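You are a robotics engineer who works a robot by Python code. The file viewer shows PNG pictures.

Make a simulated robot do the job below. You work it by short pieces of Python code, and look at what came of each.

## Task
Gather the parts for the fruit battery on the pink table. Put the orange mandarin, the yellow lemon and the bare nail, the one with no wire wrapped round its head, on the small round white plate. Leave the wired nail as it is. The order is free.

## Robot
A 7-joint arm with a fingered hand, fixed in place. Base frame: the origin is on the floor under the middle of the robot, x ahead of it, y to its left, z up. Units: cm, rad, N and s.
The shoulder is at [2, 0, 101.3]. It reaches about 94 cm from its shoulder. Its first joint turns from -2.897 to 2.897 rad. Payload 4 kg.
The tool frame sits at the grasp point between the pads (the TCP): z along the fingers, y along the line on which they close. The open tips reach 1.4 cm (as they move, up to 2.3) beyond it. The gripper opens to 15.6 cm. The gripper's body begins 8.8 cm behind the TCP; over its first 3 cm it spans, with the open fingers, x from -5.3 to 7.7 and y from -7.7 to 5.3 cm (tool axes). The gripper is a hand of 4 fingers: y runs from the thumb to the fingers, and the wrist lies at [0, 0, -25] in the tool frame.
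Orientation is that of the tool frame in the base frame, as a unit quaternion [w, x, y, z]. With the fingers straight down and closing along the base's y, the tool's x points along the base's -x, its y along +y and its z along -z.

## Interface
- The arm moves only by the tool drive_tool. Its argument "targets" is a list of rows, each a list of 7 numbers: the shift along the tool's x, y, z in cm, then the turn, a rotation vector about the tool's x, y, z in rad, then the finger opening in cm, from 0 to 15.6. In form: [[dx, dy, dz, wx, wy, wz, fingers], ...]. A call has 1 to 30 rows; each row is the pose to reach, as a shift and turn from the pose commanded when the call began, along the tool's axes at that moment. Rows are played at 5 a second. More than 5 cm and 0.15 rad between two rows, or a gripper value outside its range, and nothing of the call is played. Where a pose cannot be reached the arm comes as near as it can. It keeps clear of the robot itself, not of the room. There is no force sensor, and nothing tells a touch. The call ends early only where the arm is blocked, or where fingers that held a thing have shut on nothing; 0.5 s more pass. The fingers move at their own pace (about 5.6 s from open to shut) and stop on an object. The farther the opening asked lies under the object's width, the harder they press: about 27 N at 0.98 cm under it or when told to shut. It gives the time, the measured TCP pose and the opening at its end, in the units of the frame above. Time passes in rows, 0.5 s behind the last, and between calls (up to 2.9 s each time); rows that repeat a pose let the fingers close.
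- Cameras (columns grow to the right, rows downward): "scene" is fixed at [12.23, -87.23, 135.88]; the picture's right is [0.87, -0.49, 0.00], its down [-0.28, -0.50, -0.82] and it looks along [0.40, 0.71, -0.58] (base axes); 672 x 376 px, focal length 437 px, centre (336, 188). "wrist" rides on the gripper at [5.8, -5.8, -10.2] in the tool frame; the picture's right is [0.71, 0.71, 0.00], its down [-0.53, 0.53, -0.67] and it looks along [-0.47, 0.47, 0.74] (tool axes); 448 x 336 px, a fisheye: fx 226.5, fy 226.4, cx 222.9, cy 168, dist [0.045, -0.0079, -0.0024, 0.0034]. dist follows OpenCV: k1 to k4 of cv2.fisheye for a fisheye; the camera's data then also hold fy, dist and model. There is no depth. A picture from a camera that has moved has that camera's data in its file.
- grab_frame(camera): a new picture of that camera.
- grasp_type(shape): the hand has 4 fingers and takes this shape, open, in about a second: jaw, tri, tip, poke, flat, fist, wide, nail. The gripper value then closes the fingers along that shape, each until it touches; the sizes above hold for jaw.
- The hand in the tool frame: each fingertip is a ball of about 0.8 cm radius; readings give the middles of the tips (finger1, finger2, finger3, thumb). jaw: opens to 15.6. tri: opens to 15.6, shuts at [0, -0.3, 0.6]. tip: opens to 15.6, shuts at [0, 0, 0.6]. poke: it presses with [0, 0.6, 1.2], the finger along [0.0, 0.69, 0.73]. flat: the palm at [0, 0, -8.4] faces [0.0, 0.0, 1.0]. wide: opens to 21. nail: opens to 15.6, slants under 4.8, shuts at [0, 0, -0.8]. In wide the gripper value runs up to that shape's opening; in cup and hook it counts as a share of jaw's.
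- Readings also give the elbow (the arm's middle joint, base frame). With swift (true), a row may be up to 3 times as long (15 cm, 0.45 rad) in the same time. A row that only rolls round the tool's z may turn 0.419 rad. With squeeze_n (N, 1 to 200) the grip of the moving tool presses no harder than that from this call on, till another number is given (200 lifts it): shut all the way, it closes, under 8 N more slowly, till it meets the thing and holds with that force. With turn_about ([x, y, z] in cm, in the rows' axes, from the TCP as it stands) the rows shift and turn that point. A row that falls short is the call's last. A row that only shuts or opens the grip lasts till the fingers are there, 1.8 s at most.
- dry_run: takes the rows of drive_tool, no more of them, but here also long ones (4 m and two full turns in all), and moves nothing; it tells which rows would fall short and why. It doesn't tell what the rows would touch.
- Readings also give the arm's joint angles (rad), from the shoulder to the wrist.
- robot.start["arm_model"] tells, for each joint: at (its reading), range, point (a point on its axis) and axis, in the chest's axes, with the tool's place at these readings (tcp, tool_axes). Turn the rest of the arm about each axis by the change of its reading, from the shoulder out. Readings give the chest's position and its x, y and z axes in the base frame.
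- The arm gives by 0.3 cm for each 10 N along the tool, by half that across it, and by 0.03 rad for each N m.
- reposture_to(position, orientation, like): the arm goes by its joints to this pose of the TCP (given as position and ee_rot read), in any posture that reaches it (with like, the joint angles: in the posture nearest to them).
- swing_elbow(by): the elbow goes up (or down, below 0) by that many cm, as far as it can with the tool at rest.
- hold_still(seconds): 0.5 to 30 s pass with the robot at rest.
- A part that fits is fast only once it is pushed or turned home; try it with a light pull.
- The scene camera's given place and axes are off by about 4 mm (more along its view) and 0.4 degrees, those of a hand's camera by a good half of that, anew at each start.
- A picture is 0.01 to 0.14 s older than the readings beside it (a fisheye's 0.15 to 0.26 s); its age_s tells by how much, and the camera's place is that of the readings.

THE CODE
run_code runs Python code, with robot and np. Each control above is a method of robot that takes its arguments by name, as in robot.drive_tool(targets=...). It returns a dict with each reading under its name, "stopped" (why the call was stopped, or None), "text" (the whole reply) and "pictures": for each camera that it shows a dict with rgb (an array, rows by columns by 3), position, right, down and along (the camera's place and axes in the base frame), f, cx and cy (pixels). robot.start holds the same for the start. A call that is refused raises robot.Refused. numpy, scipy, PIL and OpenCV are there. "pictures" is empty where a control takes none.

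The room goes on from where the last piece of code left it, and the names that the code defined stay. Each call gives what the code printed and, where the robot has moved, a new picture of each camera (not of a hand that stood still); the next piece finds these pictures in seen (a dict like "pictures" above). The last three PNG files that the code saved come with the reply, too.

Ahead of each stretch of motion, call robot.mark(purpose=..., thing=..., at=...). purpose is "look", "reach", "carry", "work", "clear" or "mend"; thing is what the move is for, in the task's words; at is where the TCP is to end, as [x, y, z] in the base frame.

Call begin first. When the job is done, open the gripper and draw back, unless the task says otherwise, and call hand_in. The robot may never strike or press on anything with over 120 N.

Request:
begin()

```text
The code runs in /workdir/runs/start0.
clock: 0.0
position: [47.04, 9.38, 105.5]
ee_rot: [0.0, 0.0, 1.0, 0.0]
grip_width: 15.62
shape: jaw
fingertips: [[8.59, -0.06, 0.64], [0.05, 8.62, 0.58], [-8.6, 0.0, 0.63], [-0.03, -8.69, 0.58]]
joint angles: [0.853, 0.717, 1.625, 1.553, 2.424, -1.62, 2.318]
elbow: [18.64, -13.76, 125.97]
chest position: [0.03, 0.07, 101.25]
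chest axes: [[1.0, 0.0002, 0.0], [-0.0002, 1.0, 0.0], [0.0, 0.0, 1.0]]
at 0 s; pictures: scene, wrist
```

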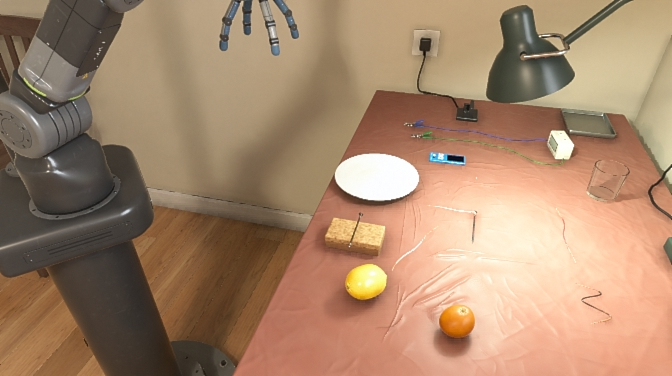

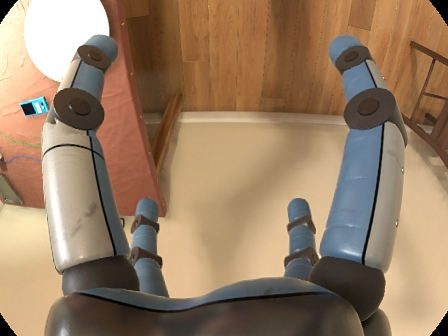

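```python
from PIL import Image
import cv2
print(robot.start.keys())
for k,v in robot.start.items():
    if k!='pictures': print(k,v)
P=robot.start['pictures']
for c in P:
    print(c,{k:v for k,v in P[c].items() if k!='rgb'})
im=Image.fromarray(P['scene']['rgb'])
im.resize((2016,1128),Image.LANCZOS).save('s.png')
im.crop((310,140,510,350)).resize((1200,1260),Image.BICUBIC).save('s2.png')
Image.fromarray(P['wrist']['rgb']).resize((1344,1008),Image.LANCZOS).save('w.png')
```

```text
dict_keys(['stopped', 'text', 'clock', 'position', 'ee_rot', 'grip_width', 'shape', 'fingertips', 'joint angles', 'elbow', 'chest position', 'chest axes', 'pictures', 'arm_model'])
stopped None
text clock: 0.0
position: [47.04, 9.38, 105.5]
ee_rot: [0.0, 0.0, 1.0, 0.0]
grip_width: 15.62
shape: jaw
fingertips: [[8.59, -0.06, 0.64], [0.05, 8.62, 0.58], [-8.6, 0.0, 0.63], [-0.03, -8.69, 0.58]]
joint angles: [0.853, 0.717, 1.625, 1.553, 2.424, -1.62, 2.318]
elbow: [18.64, -13.76, 125.97]
chest position: [0.03, 0.07, 101.25]
chest axes: [[1.0, 0.0002, 0.0], [-0.0002, 1.0, 0.0], [0.0, 0.0, 1.0]]
clock 0.0
position [47.04, 9.38, 105.5]
ee_rot [0.0, 0.0, 1.0, 0.0]
grip_width 15.62
shape jaw
fingertips [[8.59, -0.06, 0.64], [0.05, 8.62, 0.58], [-8.6, 0.0, 0.63], [-0.03, -8.69, 0.58]]
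joint angles [0.853, 0.717, 1.625, 1.553, 2.424, -1.62, 2.318]
elbow [18.64, -13.76, 125.97]
chest position [0.03, 0.07, 101.25]
chest axes [[1.0, 0.0002, 0.0], [-0.0002, 1.0, 0.0], [0.0, 0.0, 1.0]]
arm_model {'at': [0.85312, 0.71716, 1.62473, 1.55334, 2.42461, -1.61932, 2.31727], 'range': [[-2.86234, 2.86234], [-1.46608, 2.05949], [-2.56563, 2.56563], [0.03491, 2.56563], [-2.86234, 2.86234], [-2.00713, 0.95993], [-3.00197, 3.00197]], 'point': [[2.0, 0.0, -16.47], [2.0, 0.0, 0.0], [6.22, -4.84, 7.36], [18.78, -13.57, 24.68], [28.89, -7.55, 28.05], [47.05, 9.26, 29.25], [47.05, 9.26, 22.25]], 'axis': [[0.0, 0.0, -1.0], [0.7534, 0.6576, 0.0], [0.4322, -0.4952, 0.7536], [-0.5354, 0.5316, 0.6563], [0.733, 0.6784, 0.0485], [0.6792, -0.7339, 0.0], [0.0001, 0.0, -1.0]], 'slides': [False, False, False, False, False, False, False], 'tcp': [47.05, 9.26, 4.22], 'tool_axes': [[-1.0, -0.0002, -0.0001], [-0.0002, 1.0, 0.0], [0.0001, 0.0, -1.0]]}
scene {'position': array([ 12.23, -87.23, 135.88]), 'right': array([ 0.8692, -0.4945,  0.    ]), 'down': array([-0.2844, -0.4998, -0.8181]), 'along': array([ 0.4045,  0.7111, -0.5751]), 'f': 437.0, 'cx': 336.0, 'cy': 188.0, 'age_s': 0.032}
wrist {'position': array([ 41.19,   3.41, 115.73]), 'right': array([-0.7069,  0.7073,  0.0017]), 'down': array([0.5271, 0.5253, 0.668 ]), 'along': array([ 0.4716,  0.4731, -0.7442]), 'f': 226.5, 'cx': 222.9, 'cy': 168.0, 'fy': 226.4, 'dist': array([ 0.045 , -0.0079, -0.0024,  0.0034]), 'model': 'fisheye', 'age_s': 0.23}
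at 0 s; pictures: s2.png, w.png
```

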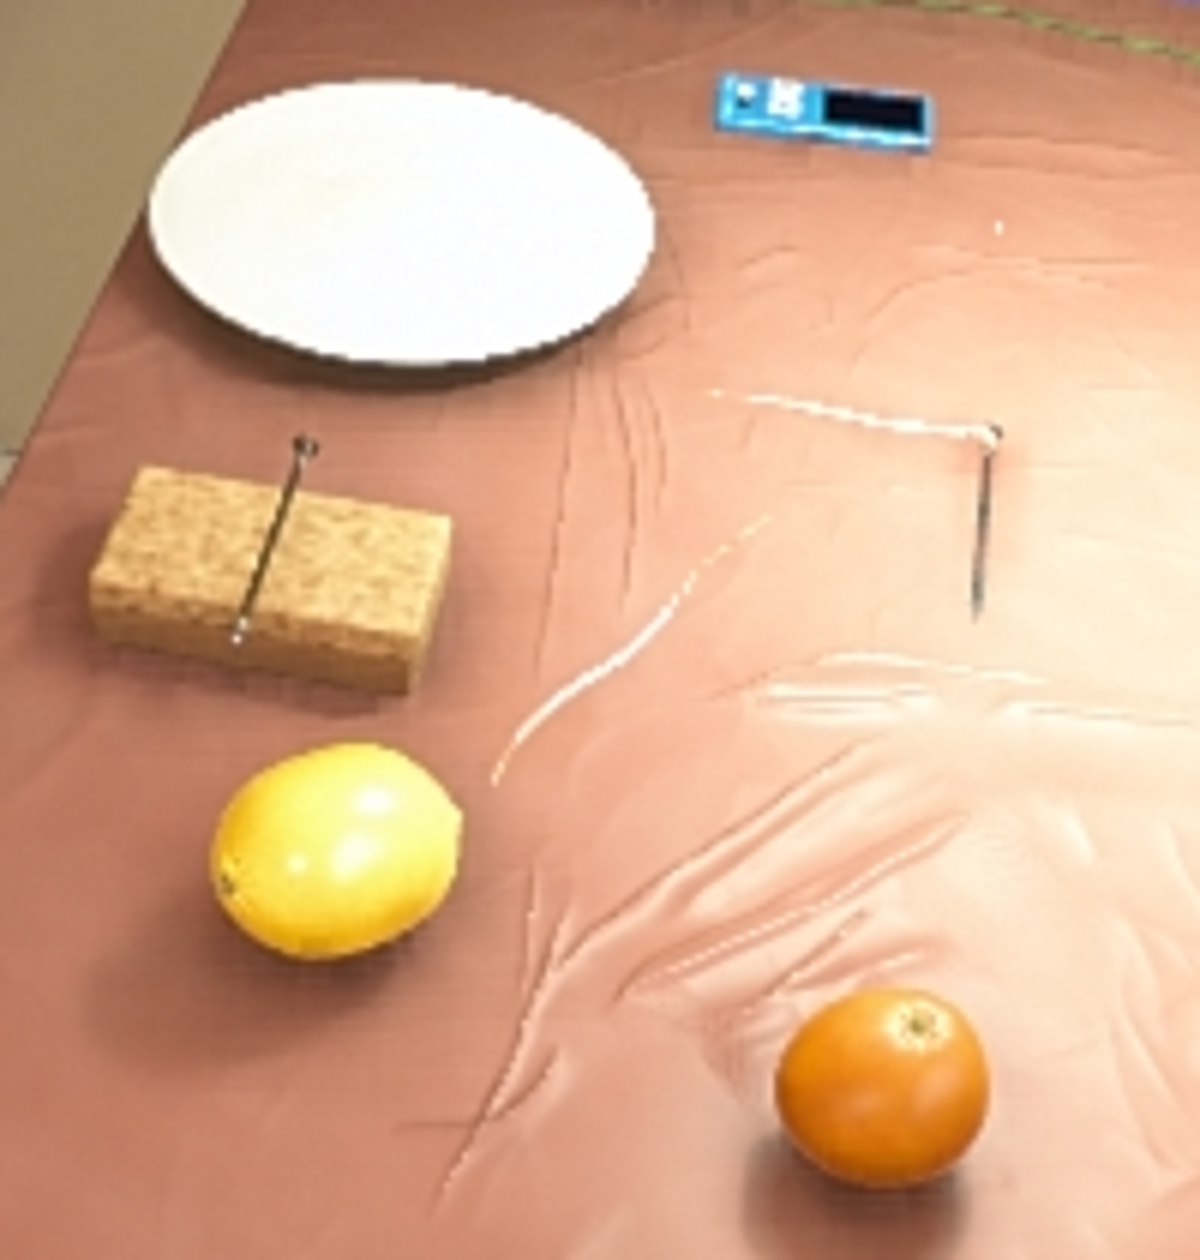

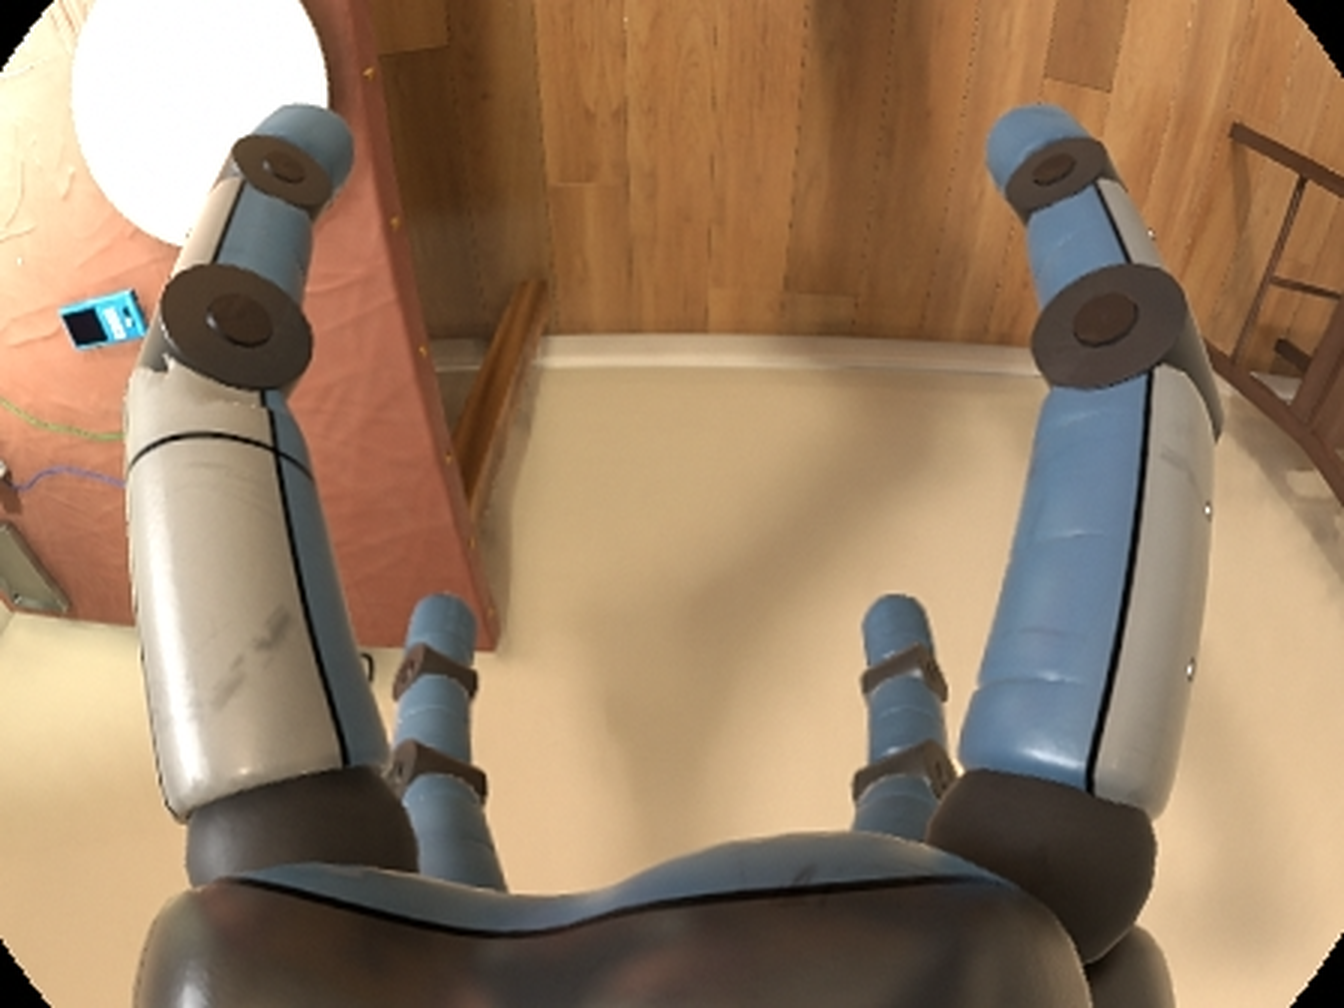

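View /workdir/runs/start0/s.png

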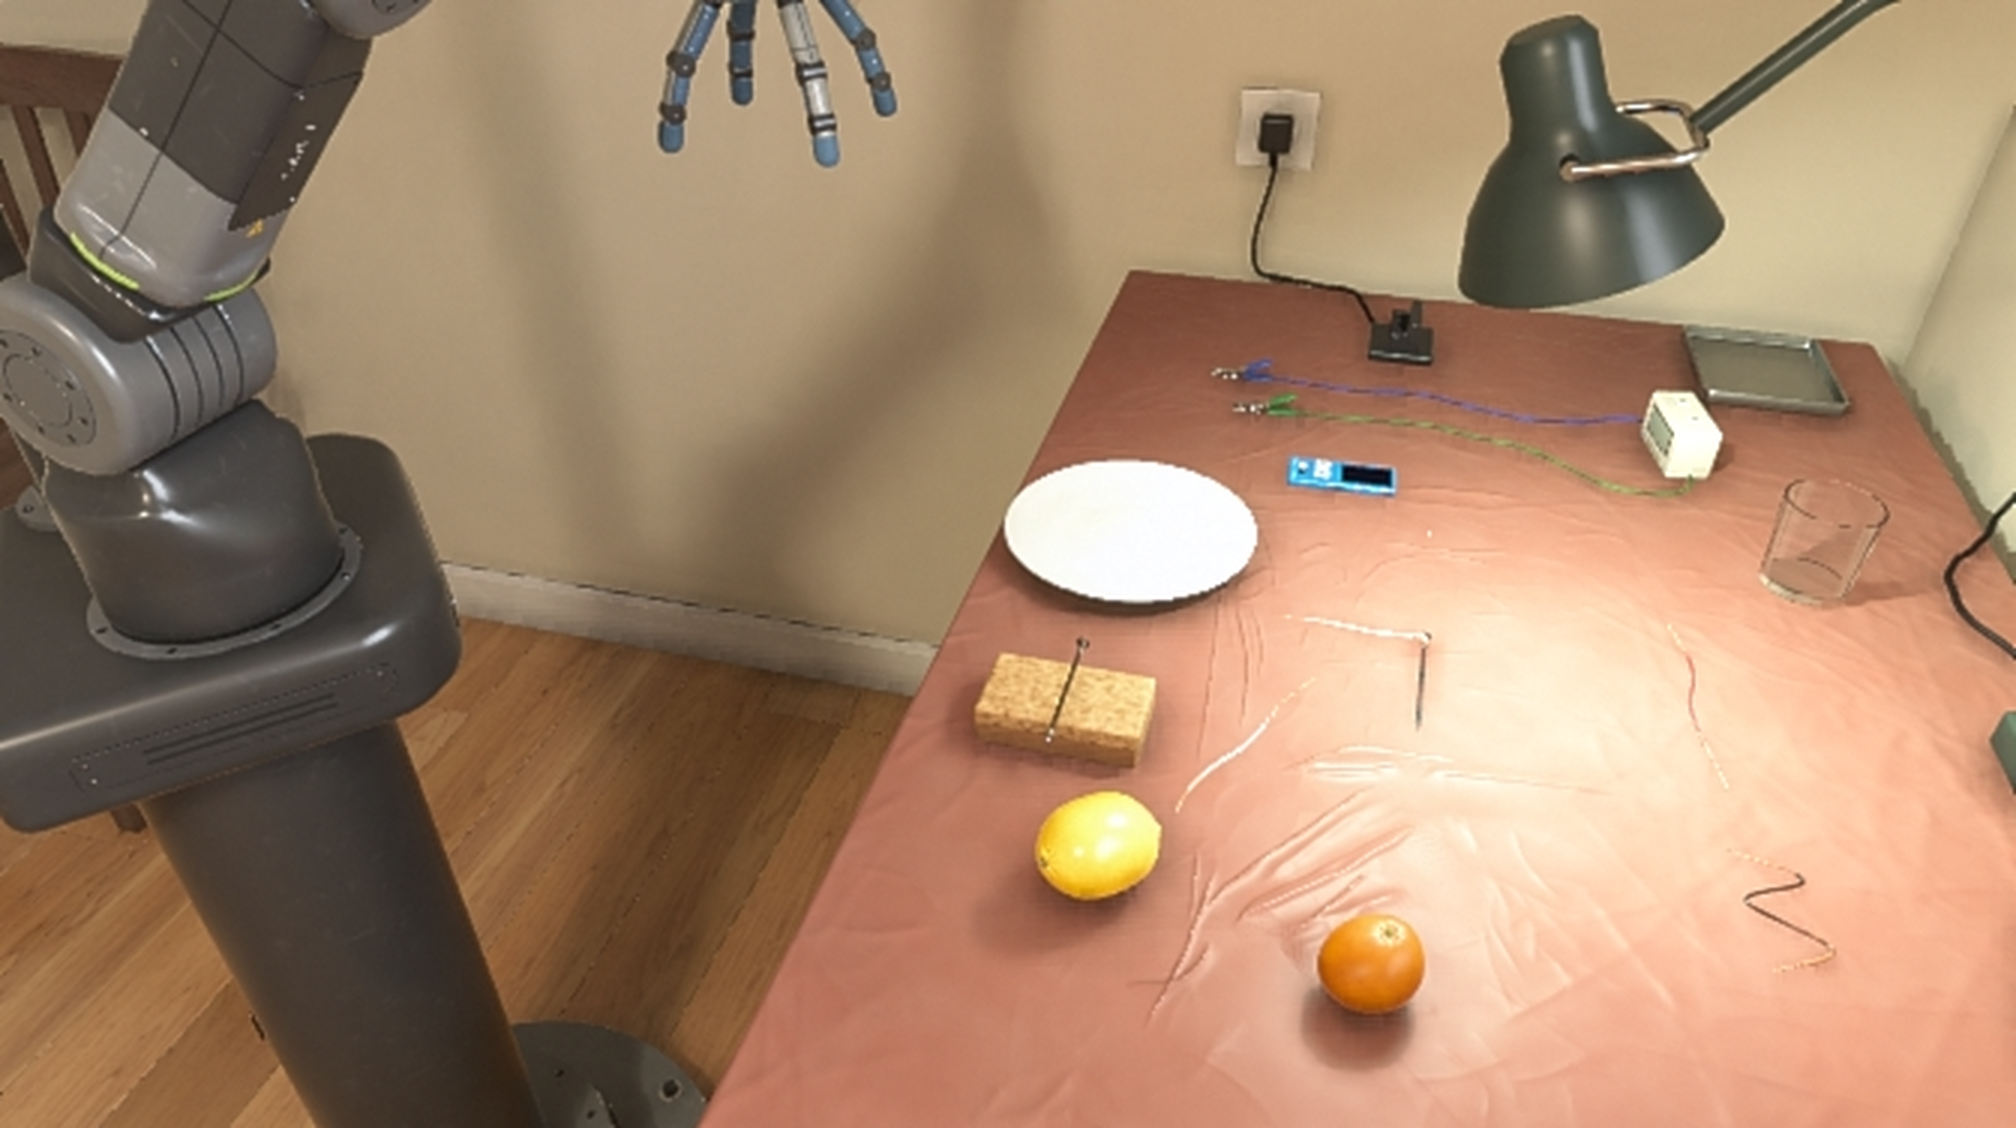

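```python
from scipy.spatial.transform import Rotation as Rot
from scipy.optimize import least_squares
def ray(c,u,v):
    if c.get('model')=='fisheye':
        x=(u-c['cx'])/c['f']; y=(v-c['cy'])/c['fy']
        td=np.hypot(x,y); th=td; k=c['dist']
        for _ in range(20):
            th=td/(1+k[0]*th**2+k[1]*th**4+k[2]*th**6+k[3]*th**8)
        s=np.sin(th)/max(td,1e-9)
        d=np.array([x*s,y*s,np.cos(th)])
    else:
        d=np.array([(u-c['cx'])/c['f'],(v-c['cy'])/c['f'],1.])
    D=d[0]*np.array(c['right'])+d[1]*np.array(c['down'])+d[2]*np.array(c['along'])
    return np.array(c['position'],float),D/np.linalg.norm(D)
def proj(c,p):
    q=np.array(p,float)-np.array(c['position'])
    x,y,z=q@np.array(c['right']),q@np.array(c['down']),q@np.array(c['along'])
    if c.get('model')=='fisheye':
        r=np.hypot(x,y); th=np.arctan2(r,z);k=c['dist']
        td=th*(1+k[0]*th**2+k[1]*th**4+k[2]*th**6+k[3]*th**8)
        return np.array([c['cx']+c['f']*td*x/r,c['cy']+c['fy']*td*y/r])
    return np.array([c['cx']+c['f']*x/z,c['cy']+c['f']*y/z])
def onz(c,u,v,z):
    o,d=ray(c,u,v); return o+d*(z-o[2])/d[2]
def tri(*rs):
    A=np.zeros((3,3));b=np.zeros(3)
    for o,d in rs:
        M=np.eye(3)-np.outer(d,d);A+=M;b+=M@o
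    p=np.linalg.solve(A,b)
    return p,[np.linalg.norm(np.cross(p-o,d)) for o,d in rs]
np.set_printoptions(precision=2,suppress=True)
S0=P['scene'];W0=P['wrist']
print('corner',tri(ray(S0,1131/3,270/3),ray(W0,497/3,651/3)))
print('gadget scr',tri(ray(S0,1367/3,476/3),ray(W0,85/3,327/3)))
print('gadget btn',tri(ray(S0,1302/3,469/3),ray(W0,128/3,322/3)))
for t in [[55.63,9.38,104.9],[47.04,18,104.9],[38.45,9.38,104.9],[47.04,0.7,104.9]]:
    print(proj(S0,t)*3,proj(W0,t)*3)
for z in (72,74,75,76,78):
    print(z,'plate',onz(S0,1131/3,531/3,z+2),'nail',onz(S0,1083/3,643/3,z+3),onz(S0,1049/3,739/3,z+3),'lemon',onz(S0,1098/3,846/3,z+2.7),'mand',onz(S0,1371/3,964/3,z+2.5))
```

```text
corner (array([95.61, 31.55, 75.2 ]), [np.float64(1.051220999234449), np.float64(1.0512209992344232)])
gadget scr (array([ 86.96, -17.85,  76.03]), [np.float64(0.8636463862620221), np.float64(0.8636463862619865)])
gadget btn (array([ 83.11, -13.99,  76.09]), [np.float64(0.6351000293279652), np.float64(0.6351000293279694)])
[881.39 119.52] [447.68 633.27]
[740.47 107.67] [895.   632.89]
[670.76 153.67] [1035.11  173.44]
[824.39 168.27] [304.6 169.8]
72 plate [ 67.27 -11.65  74.  ] nail [ 54.85 -23.59  75.  ] [ 47.26 -31.28  75.  ] lemon [ 45.06 -40.83  74.7 ] mand [ 53.79 -55.85  74.5 ]
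74 plate [ 65.49 -14.09  76.  ] nail [ 53.45 -25.68  77.  ] [ 46.11 -33.12  77.  ] lemon [ 43.98 -42.35  76.7 ] mand [ 52.44 -56.87  76.5 ]
75 plate [ 64.6  -15.31  77.  ] nail [ 52.75 -26.73  78.  ] [ 45.53 -34.03  78.  ] lemon [ 43.45 -43.1   77.7 ] mand [ 51.76 -57.38  77.5 ]
76 plate [ 63.71 -16.53  78.  ] nail [ 52.05 -27.77  79.  ] [ 44.96 -34.95  79.  ] lemon [ 42.91 -43.86  78.7 ] mand [ 51.08 -57.89  78.5 ]
78 plate [ 61.93 -18.98  80.  ] nail [ 50.65 -29.86  81.  ] [ 43.81 -36.79  81.  ] lemon [ 41.84 -45.38  80.7 ] mand [ 49.73 -58.91  80.5 ]
at 0 s; pictures: none, as the robot has not moved
```

```python
def crop(c,box,s,name,marks=None,gamma=1.0):
    a=c['rgb'] if isinstance(c,dict) else c
    a=(255*(np.asarray(a,float)/255)**gamma).clip(0,255).astype(np.uint8)
    im=np.array(Image.fromarray(a).crop(box).resize(((box[2]-box[0])*s,(box[3]-box[1])*s),Image.BICUBIC))
    for m in (marks if marks is not None else []):
        cv2.drawMarker(im,(int(round((m[0]-box[0])*s)),int(round((m[1]-box[1])*s))),(255,0,0),cv2.MARKER_CROSS,14,1)
    Image.fromarray(im).save(name)
def avg(cam,n=6):
    fr=[robot.grab_frame(camera=cam)['pictures'][cam] for _ in range(n)]
    c=dict(fr[-1]); c['rgb']=np.mean([f['rgb'].astype(float) for f in fr],0).round().astype(np.uint8); return c
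S0=avg('scene');W0=avg('wrist')
print(W0['position'],W0['along'])
crop(S0,(210,0,310,65),12,'a.png',[proj(S0,t) for t in [[55.63,9.38,104.9],[47.04,18,104.9],[38.45,9.38,104.9],[47.04,0.7,104.9]]])
crop(S0,(315,145,430,260),10,'b.png',gamma=2.5)
m=onz(S0,1371/3,964/3,77.7);ms=onz(S0,1358/3,1022/3,75)
l=onz(S0,1098/3,846/3,78);ls=onz(S0,1045/3,900/3,75)
print(tri((m,(m-ms)/np.linalg.norm(m-ms)),(l,(l-ls)/np.linalg.norm(l-ls)),ray(S0,1590/3,250/3)))
o,d=ray(S0,1590/3,250/3)
for t in (60,70,80,90,100): print(t,o+d*t)
```

```text
[ 41.19   3.41 115.73] [ 0.47  0.47 -0.74]
(array([ 71.31, -44.77, 107.86]), [np.float64(3.628203921566799), np.float64(4.082790561355678), np.float64(1.7629298878274393)])
60 [ 58.22 -54.48 115.57]
70 [ 65.88 -49.03 112.18]
80 [ 73.55 -43.57 108.8 ]
90 [ 81.21 -38.11 105.41]
100 [ 88.88 -32.65 102.03]
at 0 s; pictures: a.png, b.png
```

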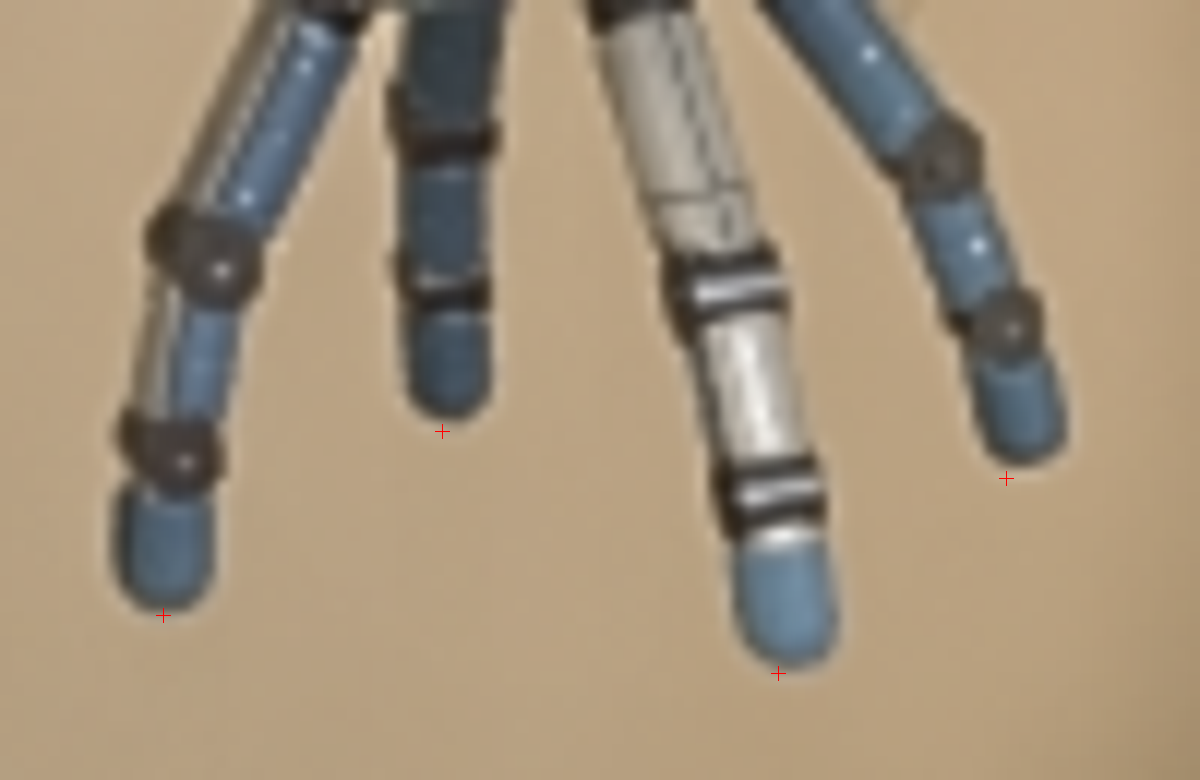

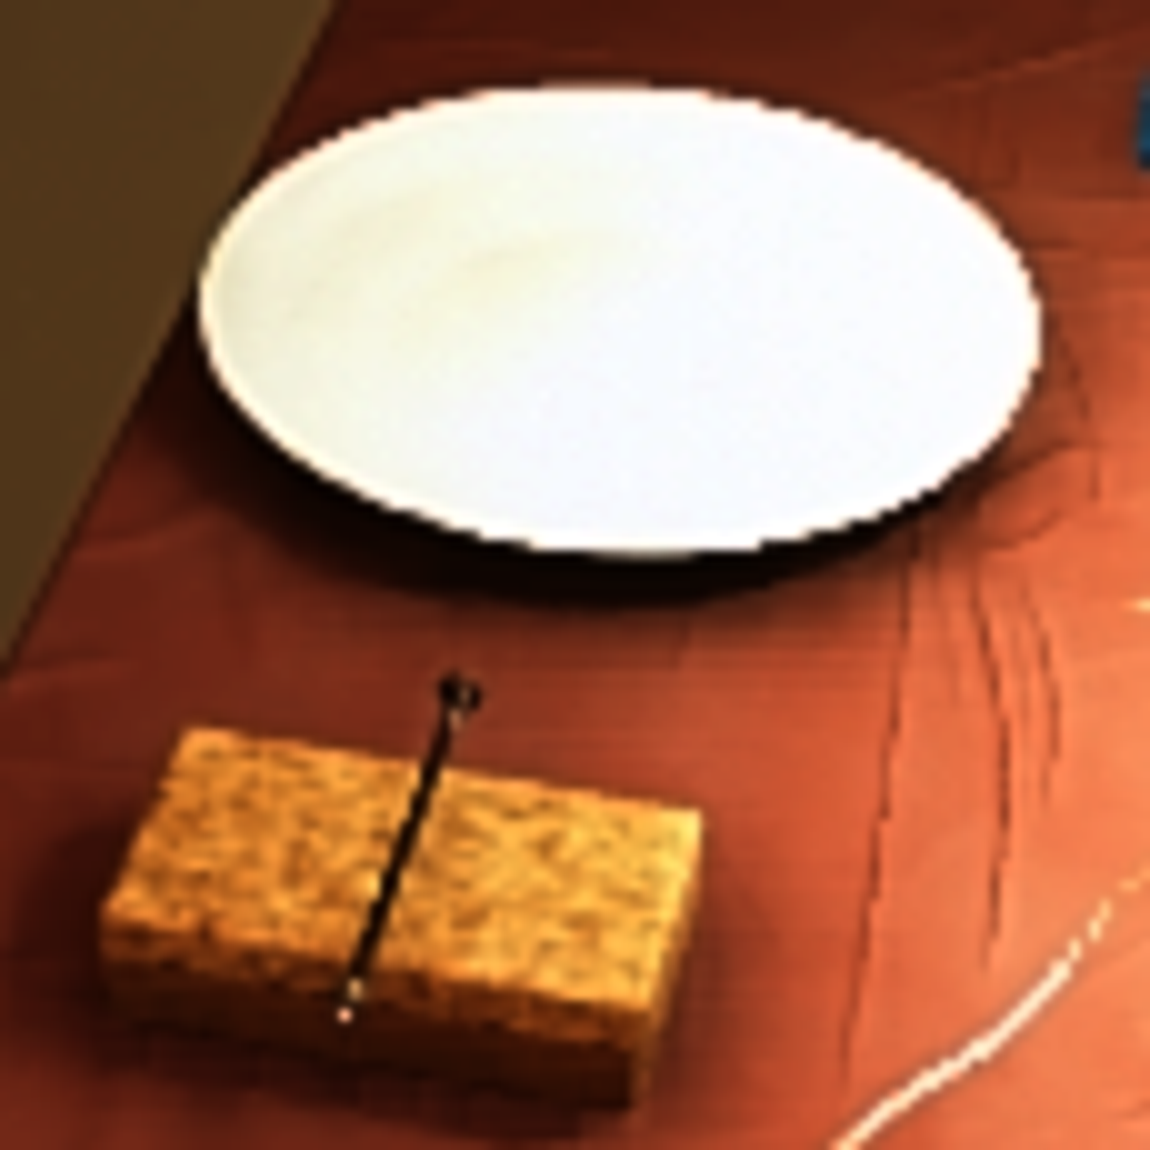

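```python
def adj(c,x):
    c=dict(c); B=np.array([c['right'],c['down'],c['along']]).T
    U,_,Vt=np.linalg.svd(B);B=U@Vt
    c['position']=np.array(c['position'])+B@x[:3]
    B2=B@Rot.from_rotvec(x[3:6]).as_matrix()
    c['right'],c['down'],c['along']=B2.T
    return c
tipsW=[[55.64,9.38,104.9],[47.04,18,104.9],[38.45,9.38,104.9],[47.04,0.75,104.9]]
tipsS=[(295.1,35.1),(247.4,31.75),(223.7,47.1),(275.6,51.7)]
def res(x):
    c=adj(S0,x)
    r=[(proj(c,p)-np.array(u))/0.5 for p,u in zip(tipsW,tipsS)]
    return np.concatenate(r+[x[:3]/np.array([.3,.3,.5]),x[3:]/0.005])
xs=least_squares(res,np.zeros(6)).x; print(xs[:3],np.degrees(xs[3:]))
Sc=adj(S0,xs)
print('corner',tri(ray(Sc,1131/3,270/3),ray(W0,497/3,651/3)))
print('gadget scr',tri(ray(Sc,1367/3,476/3),ray(W0,85/3,327/3)))
z=75
print('plate',onz(Sc,1131/3,531/3,z+2),'nail',onz(Sc,361,214.3,z+3),onz(Sc,349.4,246.7,z+3),'lemon',onz(Sc,1098/3,846/3,z+2.9),'mand',onz(Sc,1371/3,964/3,z+2.5))
print([onz(Sc,315+u/10,145+v/10,77.6) for u,v in [(185,730),(703,812),(650,1015),(102,910)]], onz(Sc,315+63.5,145+110.8,75))

R0=Rot.from_quat([0,1,0,0])
def yawR(deg): return Rot.from_euler('z',deg,degrees=True)*R0
def q2R(q): return Rot.from_quat([q[1],q[2],q[3],q[0]])
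cmd={'p':np.array([47.04,9.36,105.5]),'R':R0,'g':15.6}
from scipy.interpolate import splprep,splev
def plan(pts,R=None,g=None,vmax=4.2,wmax=0.12,nmin=3,rspan=(0,1),gspan=(0,1),blend=6.0):
    """rows along a polyline with rounded corners, eased in time"""
    p0=cmd['p'];Ra=cmd['R'];g0=cmd['g']
    R=Ra if R is None else R; g=g0 if g is None else g
    Q=[p0]+[np.array(p,float) for p in pts]
    path=[Q[0]]
    for i in range(1,len(Q)-1):
        a,b,c=Q[i-1],Q[i],Q[i+1]
        la,lc=np.linalg.norm(a-b),np.linalg.norm(c-b)
        A=b+(a-b)/la*min(blend,la*(0.5 if i>1 else 0.7)); C=b+(c-b)/lc*min(blend,lc*(0.5 if i<len(Q)-2 else 0.7))
        for t in np.linspace(0,1,20): path.append((1-t)**2*A+2*t*(1-t)*b+t*t*C)
    path.append(Q[-1]);path=np.array(path)
    s=np.r_[0,np.cumsum(np.linalg.norm(np.diff(path,axis=0),axis=1))];L=s[-1]
    rv=(Ra.inv()*R).as_rotvec()
    for n in range(nmin,61):
        tt=np.linspace(0,1,401); v=np.minimum(1,np.minimum(tt,1-tt)/0.25); v=np.sin(v*np.pi/2); u=np.r_[0,np.cumsum((v[1:]+v[:-1])/2)];u/=u[-1]
        t=np.arange(1,n+1)/n; f=np.interp(t,tt,u)
        Pn=np.array([np.interp(f*L,s,path[:,k]) for k in range(3)]).T if L>1e-6 else np.tile(p0,(n,1))
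        fr=np.interp(np.clip((t-rspan[0])/(rspan[1]-rspan[0]),0,1),tt,u)
        fg=np.clip((t-gspan[0])/max(gspan[1]-gspan[0],1e-6),0,1)
        rows=np.c_[Ra.inv().apply(Pn-p0),fr[:,None]*rv,g0+(g-g0)*fg]
        d=np.diff(np.vstack([np.zeros(7),rows]),axis=0)
        if np.linalg.norm(d[:,:3],axis=1).max()<=vmax and np.linalg.norm(d[:,3:6],axis=1).max()<=wmax: break
    return rows,{'p':Q[-1],'R':R,'g':g}
def show(r):
    print({k:r[k] for k in ('stopped','clock','position','ee_rot','grip_width','fingertips','joint angles','elbow') if k in r})
def go(pts,R=None,g=None,sq=None,**k):
    rows,end=plan(pts,R,g,**k)
    kw={} if sq is None else {'squeeze_n':sq}
    r=robot.drive_tool(targets=rows.tolist(),**kw); cmd.update(end); show(r); return r
rows,end=plan([[49,-31.2,88]],yawR(45),3.0)
print(len(rows)); print(robot.dry_run(targets=rows.tolist())['text'])
```

```text
[-0.06  0.16  0.42] [-0.36 -0.12  0.01]
corner (array([95.86, 31.92, 74.23]), [np.float64(0.4272167618777923), np.float64(0.4272167618777832)])
gadget scr (array([ 86.85, -17.92,  75.48]), [np.float64(0.38001233124286043), np.float64(0.3800123312428224)])
plate [ 63.49 -16.4   77.  ] nail [ 51.91 -27.54  78.  ] [ 44.74 -34.77  78.  ] lemon [ 42.72 -43.77  77.9 ] mand [ 51.08 -57.69  77.5 ]
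[array([ 46.55, -25.34,  77.6 ]), array([ 54.43, -32.83,  77.6 ]), array([ 50.11, -37.27,  77.6 ]), array([ 42.39, -29.41,  77.6 ])] [ 50.06 -37.08  75.  ]
13
every row is in reach
fingertips at the last pose, as now bent (base frame): [[42.9, -37.4, 87.4], [42.9, -25.2, 87.4], [55.1, -25.2, 87.4], [55.1, -37.4, 87.4]]
at 0 s; pictures: scene, wrist
```

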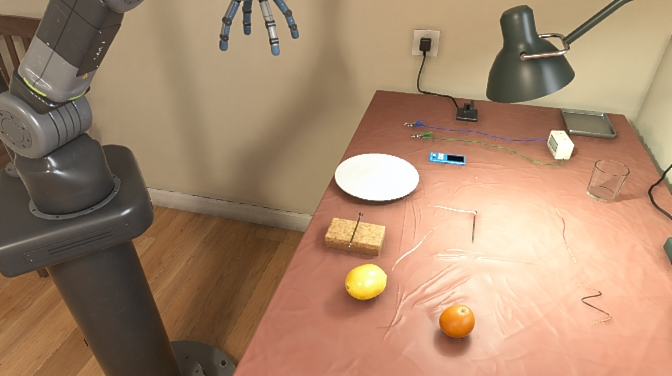

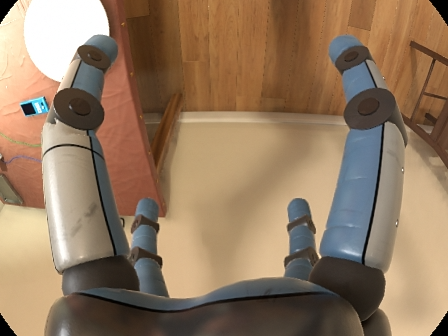

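```python
robot.mark(purpose='reach',thing='bare nail',at=[48.7,-30.7,79])
r=robot.grasp_type(shape='nail');show(r)
r1=go([[48.7,-30.7,95],[48.7,-30.7,86.5]],yawR(45),2.4,vmax=3.6,gspan=(0,0.6),rspan=(0,0.85),blend=10)
```

```text
{'stopped': None, 'clock': 0.9, 'position': [47.04, 9.37, 105.5], 'ee_rot': [0.0, 0.0, 1.0, 0.0], 'grip_width': 15.63, 'fingertips': [[11.29, 0.02, -1.04], [0.05, 8.62, 0.58], [-11.31, -0.05, -0.95], [-0.03, -8.69, 0.58]], 'joint angles': [0.853, 0.717, 1.625, 1.553, 2.424, -1.62, 2.318], 'elbow': [18.64, -13.76, 125.97]}
{'stopped': None, 'clock': 4.8, 'position': [48.63, -30.85, 86.67], 'ee_rot': [0.0, -0.381, 0.924, 0.001], 'grip_width': 2.37, 'fingertips': [[11.03, -0.05, -0.75], [0.03, 1.89, -0.73], [-11.11, -0.04, -0.83], [-0.01, -1.98, -0.77]], 'joint angles': [1.36, 1.248, 1.497, 1.438, 1.902, -1.548, 0.848], 'elbow': [12.26, -29.41, 111.62]}
at 5 s; pictures: scene, wrist
```

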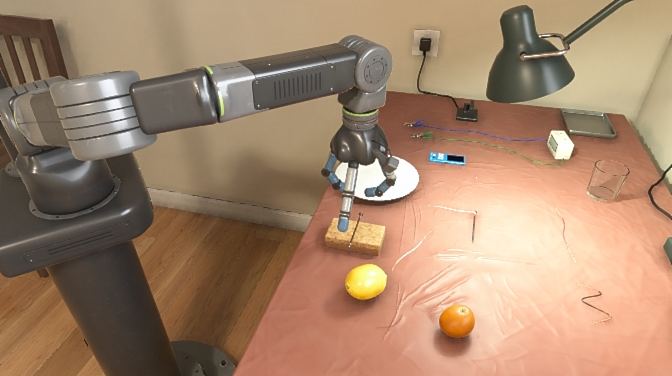

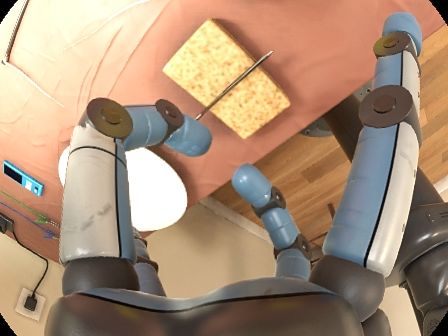

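```python
S1=avg('scene');W1=avg('wrist')
r=robot.grab_frame(camera='wrist');print(r['text'])
print({k:v for k,v in W1.items() if k!='rgb'})
crop(W1,(140,0,320,220),6,'a.png')
crop(S1,(310,140,420,260),10,'b.png')
crop(W1,(0,0,448,336),3,'c.png')
```

```text
taken
{'position': array([ 48.58, -38.93,  96.95]), 'right': array([-1.,  0.,  0.]), 'down': array([0.  , 0.74, 0.67]), 'along': array([ 0.  ,  0.67, -0.74]), 'f': 226.5, 'cx': 222.9, 'cy': 168.0, 'fy': 226.4, 'dist': array([ 0.04, -0.01, -0.  ,  0.  ]), 'model': 'fisheye', 'age_s': 0.232}
at 5 s; pictures: a.png, b.png, c.png
```

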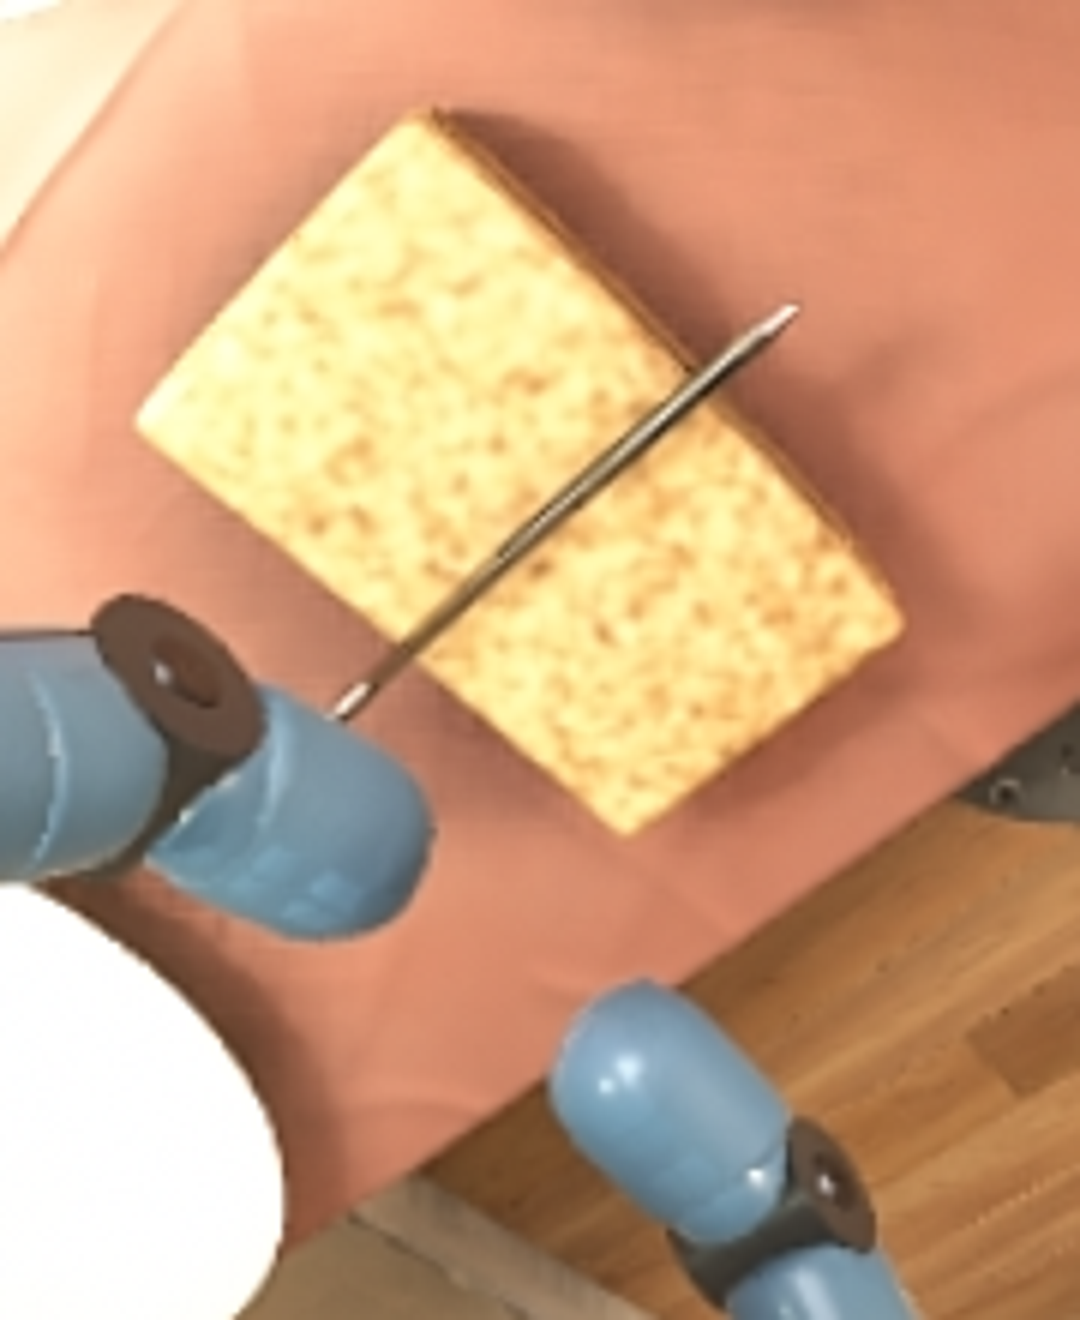

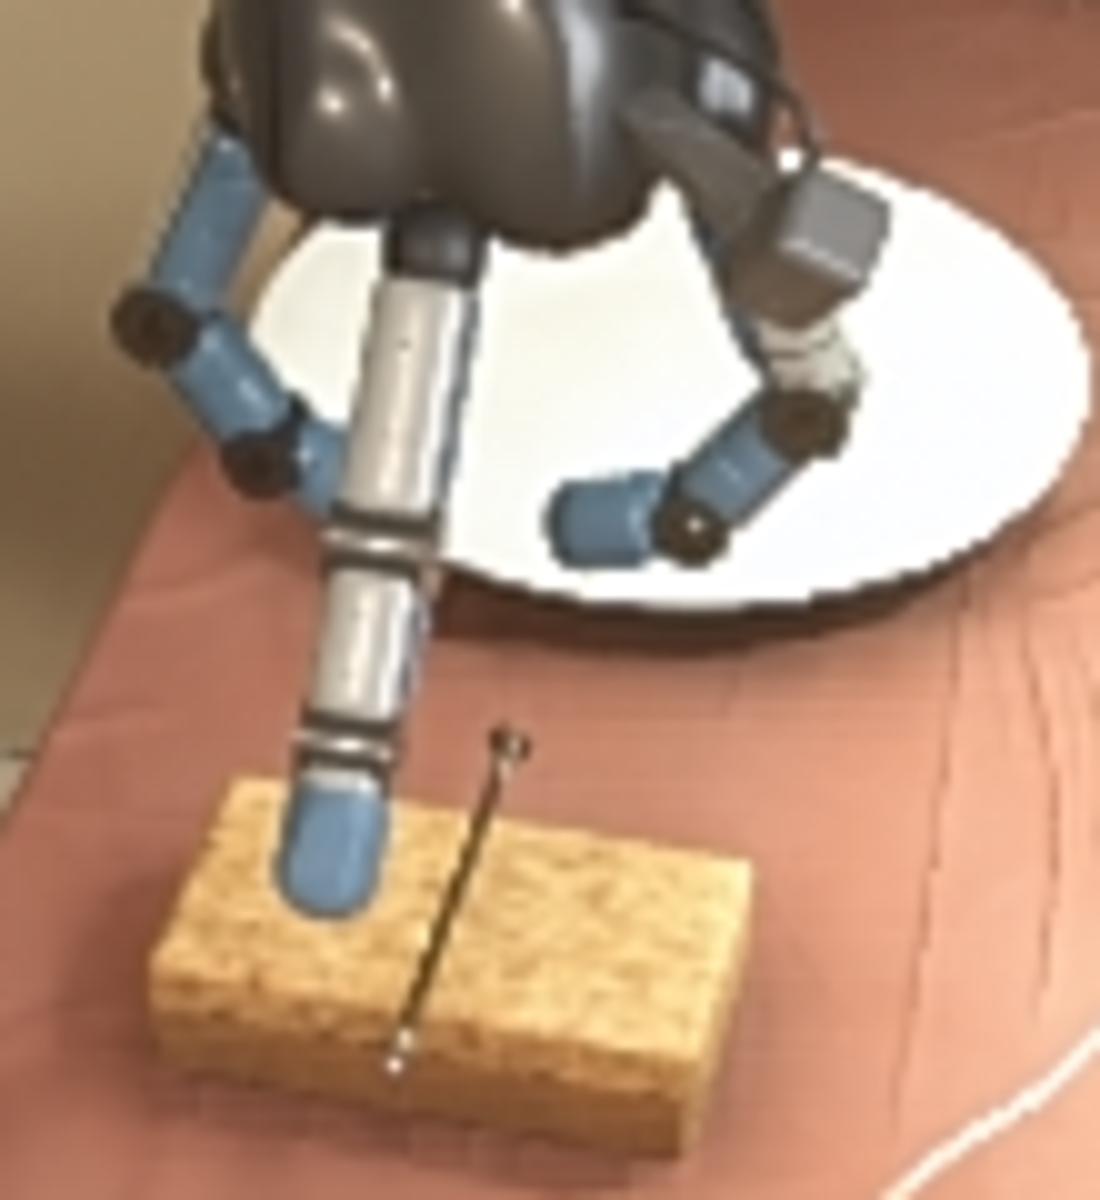

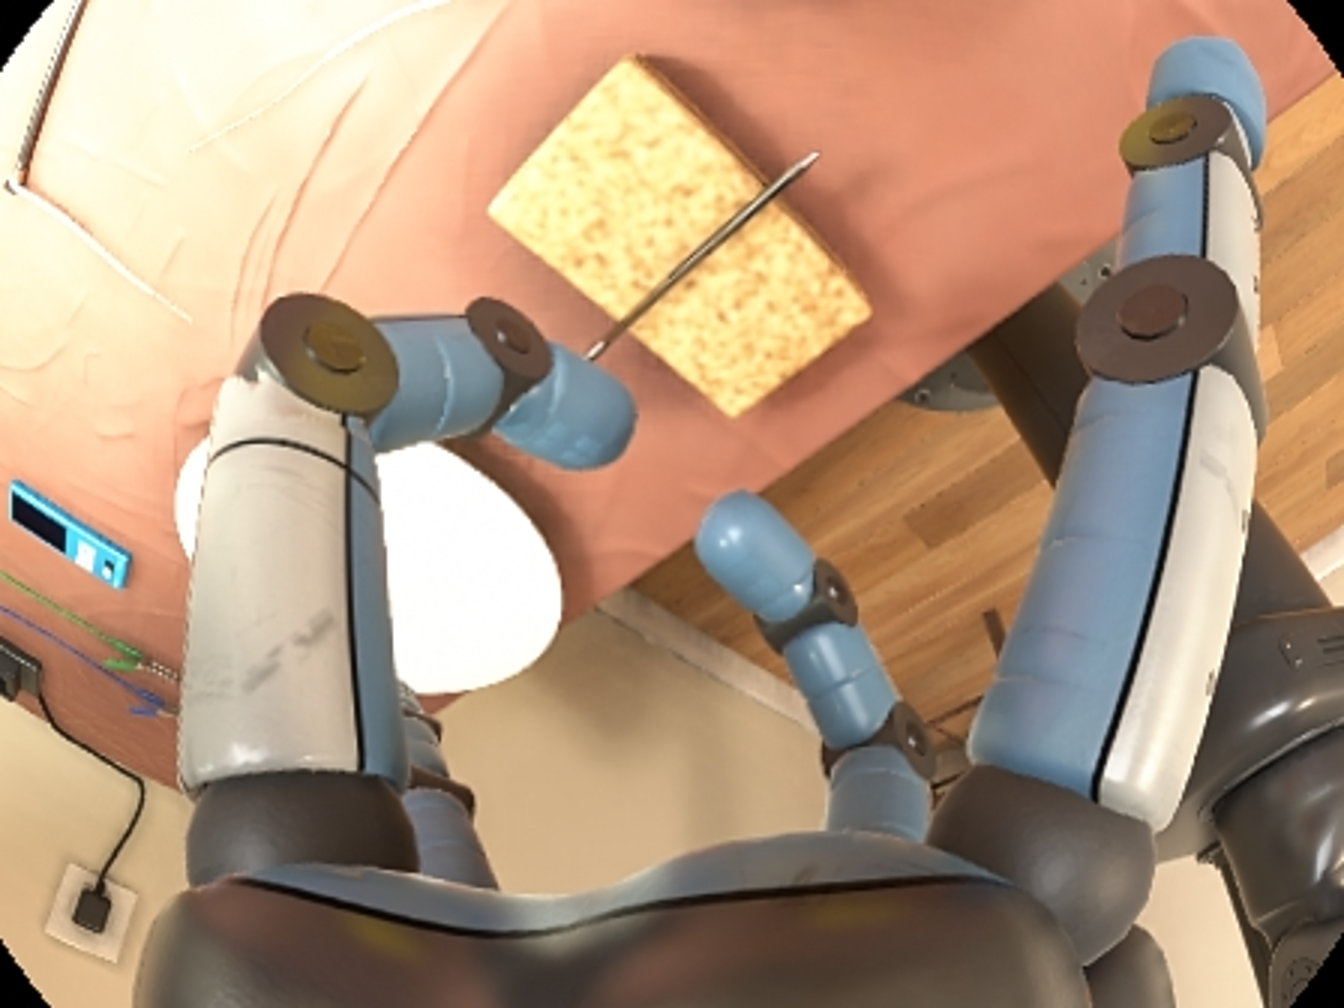

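```python
def camT(c):
    B=np.array([c['right'],c['down'],c['along']]).T;U,_,Vt=np.linalg.svd(B);return np.array(c['position']),U@Vt
pc,Bc=camT(r1['pictures']['wrist']);Rt=q2R(r1['ee_rot']).as_matrix()
mp1=Rt.T@(pc-np.array(r1['position']));mB1=Rt.T@Bc
pc,Bc=camT(W0);Rt=R0.as_matrix()
mp=Rt.T@(pc-np.array(robot.start['position']));mB=Rt.T@Bc
print(mp,mp1)
def tcp(c):
    pc,Bc=camT(c);Rt=Bc@mB.T;return pc-Rt@mp,Rt
print(tcp(W1))
def tw(c,t):
    p,R=tcp(c);return p+R@np.array(t)
A6=lambda u,v:(140+u/6,v/6); B10=lambda u,v:(315+u/10,145+v/10); T3=lambda u,v:(u/3,v/3)
known=[(S0,p,u,0.5) for p,u in zip(tipsW,tipsS)]
known+=[(S0,tw(W1,[11.05,0,-0.8]),(342.7,226.8),0.5),(S0,tw(W1,[0,-1.96,-0.76]),(369.2,192.2),0.5)]
known+=[(W0,p,T3(*u),1.0) for p,u in zip(tipsW,[(442,625),(896,626),(1037,154),(303,153)])]
known+=[(W1,tw(W1,[0,-1.96,-0.76]),A6(328,835),1.2),(W1,tw(W1,[0,1.94,-0.75]),A6(638,1070),1.2),(W1,tw(W1,[11.05,0,-0.8]),T3(1207,95),2)]
pts={
'c1':[(W1,A6(135,425),.7),(S0,B10(703,812),.5)],
'c2':[(W1,A6(420,115),.7),(S0,B10(650,1015),.7)],
'c3':[(W1,A6(905,630),.7),(S0,B10(102,910),.7)],
'c4':[(W1,A6(625,838),.7),(S0,B10(185,730),.5)],
'npt':[(W1,A6(797,307),.7),(S0,B10(343,1018),.6)],
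'scr':[(W1,T3(40,522),.7),(S0,T3(1367,476),.5),(W0,T3(85,327),.7)],
'btn':[(W1,T3(108,570),.7),(S0,T3(1302,469),.5),(W0,T3(128,322),.7)],
'wn':[(W1,T3(12,187),1),(S0,T3(1427,637),.7)],
'plug':[(W1,T3(92,910),1),(S0,T3(1276,133),1)],
'corner':[(W0,T3(497,651),1),(S0,T3(1131,270),1)],
}
def bundle(x0=None):
    names=list(pts)
    init=np.concatenate([np.zeros(12)]+[tri(*[ray(c,*u) for c,u,s in pts[n]])[0] for n in names])
    def res(x):
        cache={}
        def C(c):
            if id(c) not in cache: cache[id(c)]=adj(c,x[6:12] if c.get('model')=='fisheye' else x[:6])
            return cache[id(c)]
        r=[(proj(C(c),p)-np.array(u))/s for c,p,u,s in known]
        X={n:x[12+3*i:15+3*i] for i,n in enumerate(names)}
        for n in names: r+=[(proj(C(c),X[n])-np.array(u))/s for c,u,s in pts[n]]
        zc=np.array([X[n][2] for n in ('c1','c2','c3','c4')])
        return np.concatenate(r+[(zc-zc.mean())/0.05,x[:3]/np.array([.3,.3,.5]),x[3:6]/0.005,x[6:9]/0.2,x[9:12]/0.004])
    s=least_squares(res,init,loss='soft_l1');x=s.x
    sd=np.sqrt(np.diag(np.linalg.inv(s.jac.T@s.jac)))
    print(x[:3],np.degrees(x[3:6]),x[6:9],np.degrees(x[9:12]));print(s.fun)
    X={n:x[12+3*i:15+3*i] for i,n in enumerate(names)}
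    for i,n in enumerate(names):print(n,X[n],sd[12+3*i:15+3*i])
    return x[:6],x[6:12],X
xs,xw,X=bundle()
Sc=adj(S0,xs);W1c=adj(W1,xw);W0c=adj(W0,xw)
zc=np.mean([X[n][2] for n in ('c1','c2','c3','c4')])
print('block',np.linalg.norm(X['c1']-X['c2']),np.linalg.norm(X['c2']-X['c3']),np.linalg.norm(X['c3']-X['c4']),np.linalg.norm(X['c4']-X['c1']))
for u in [(797,307),(700,385),(550,520),(410,648),(340,712)]: print(onz(W1c,*A6(*u),zc+0.2))
print('head',onz(Sc,361,214.3,zc+.2))
```

```text
Traceback (most recent call last):
  File "code7", line 4, in <module>
    pc,Bc=camT(r1['pictures']['wrist']);Rt=q2R(r1['ee_rot']).as_matrix()
               ~~~~~~~~~~~~~~^^^^^^^^^
KeyError: 'wrist'
at 5 s; pictures: none, as the robot has not moved
```

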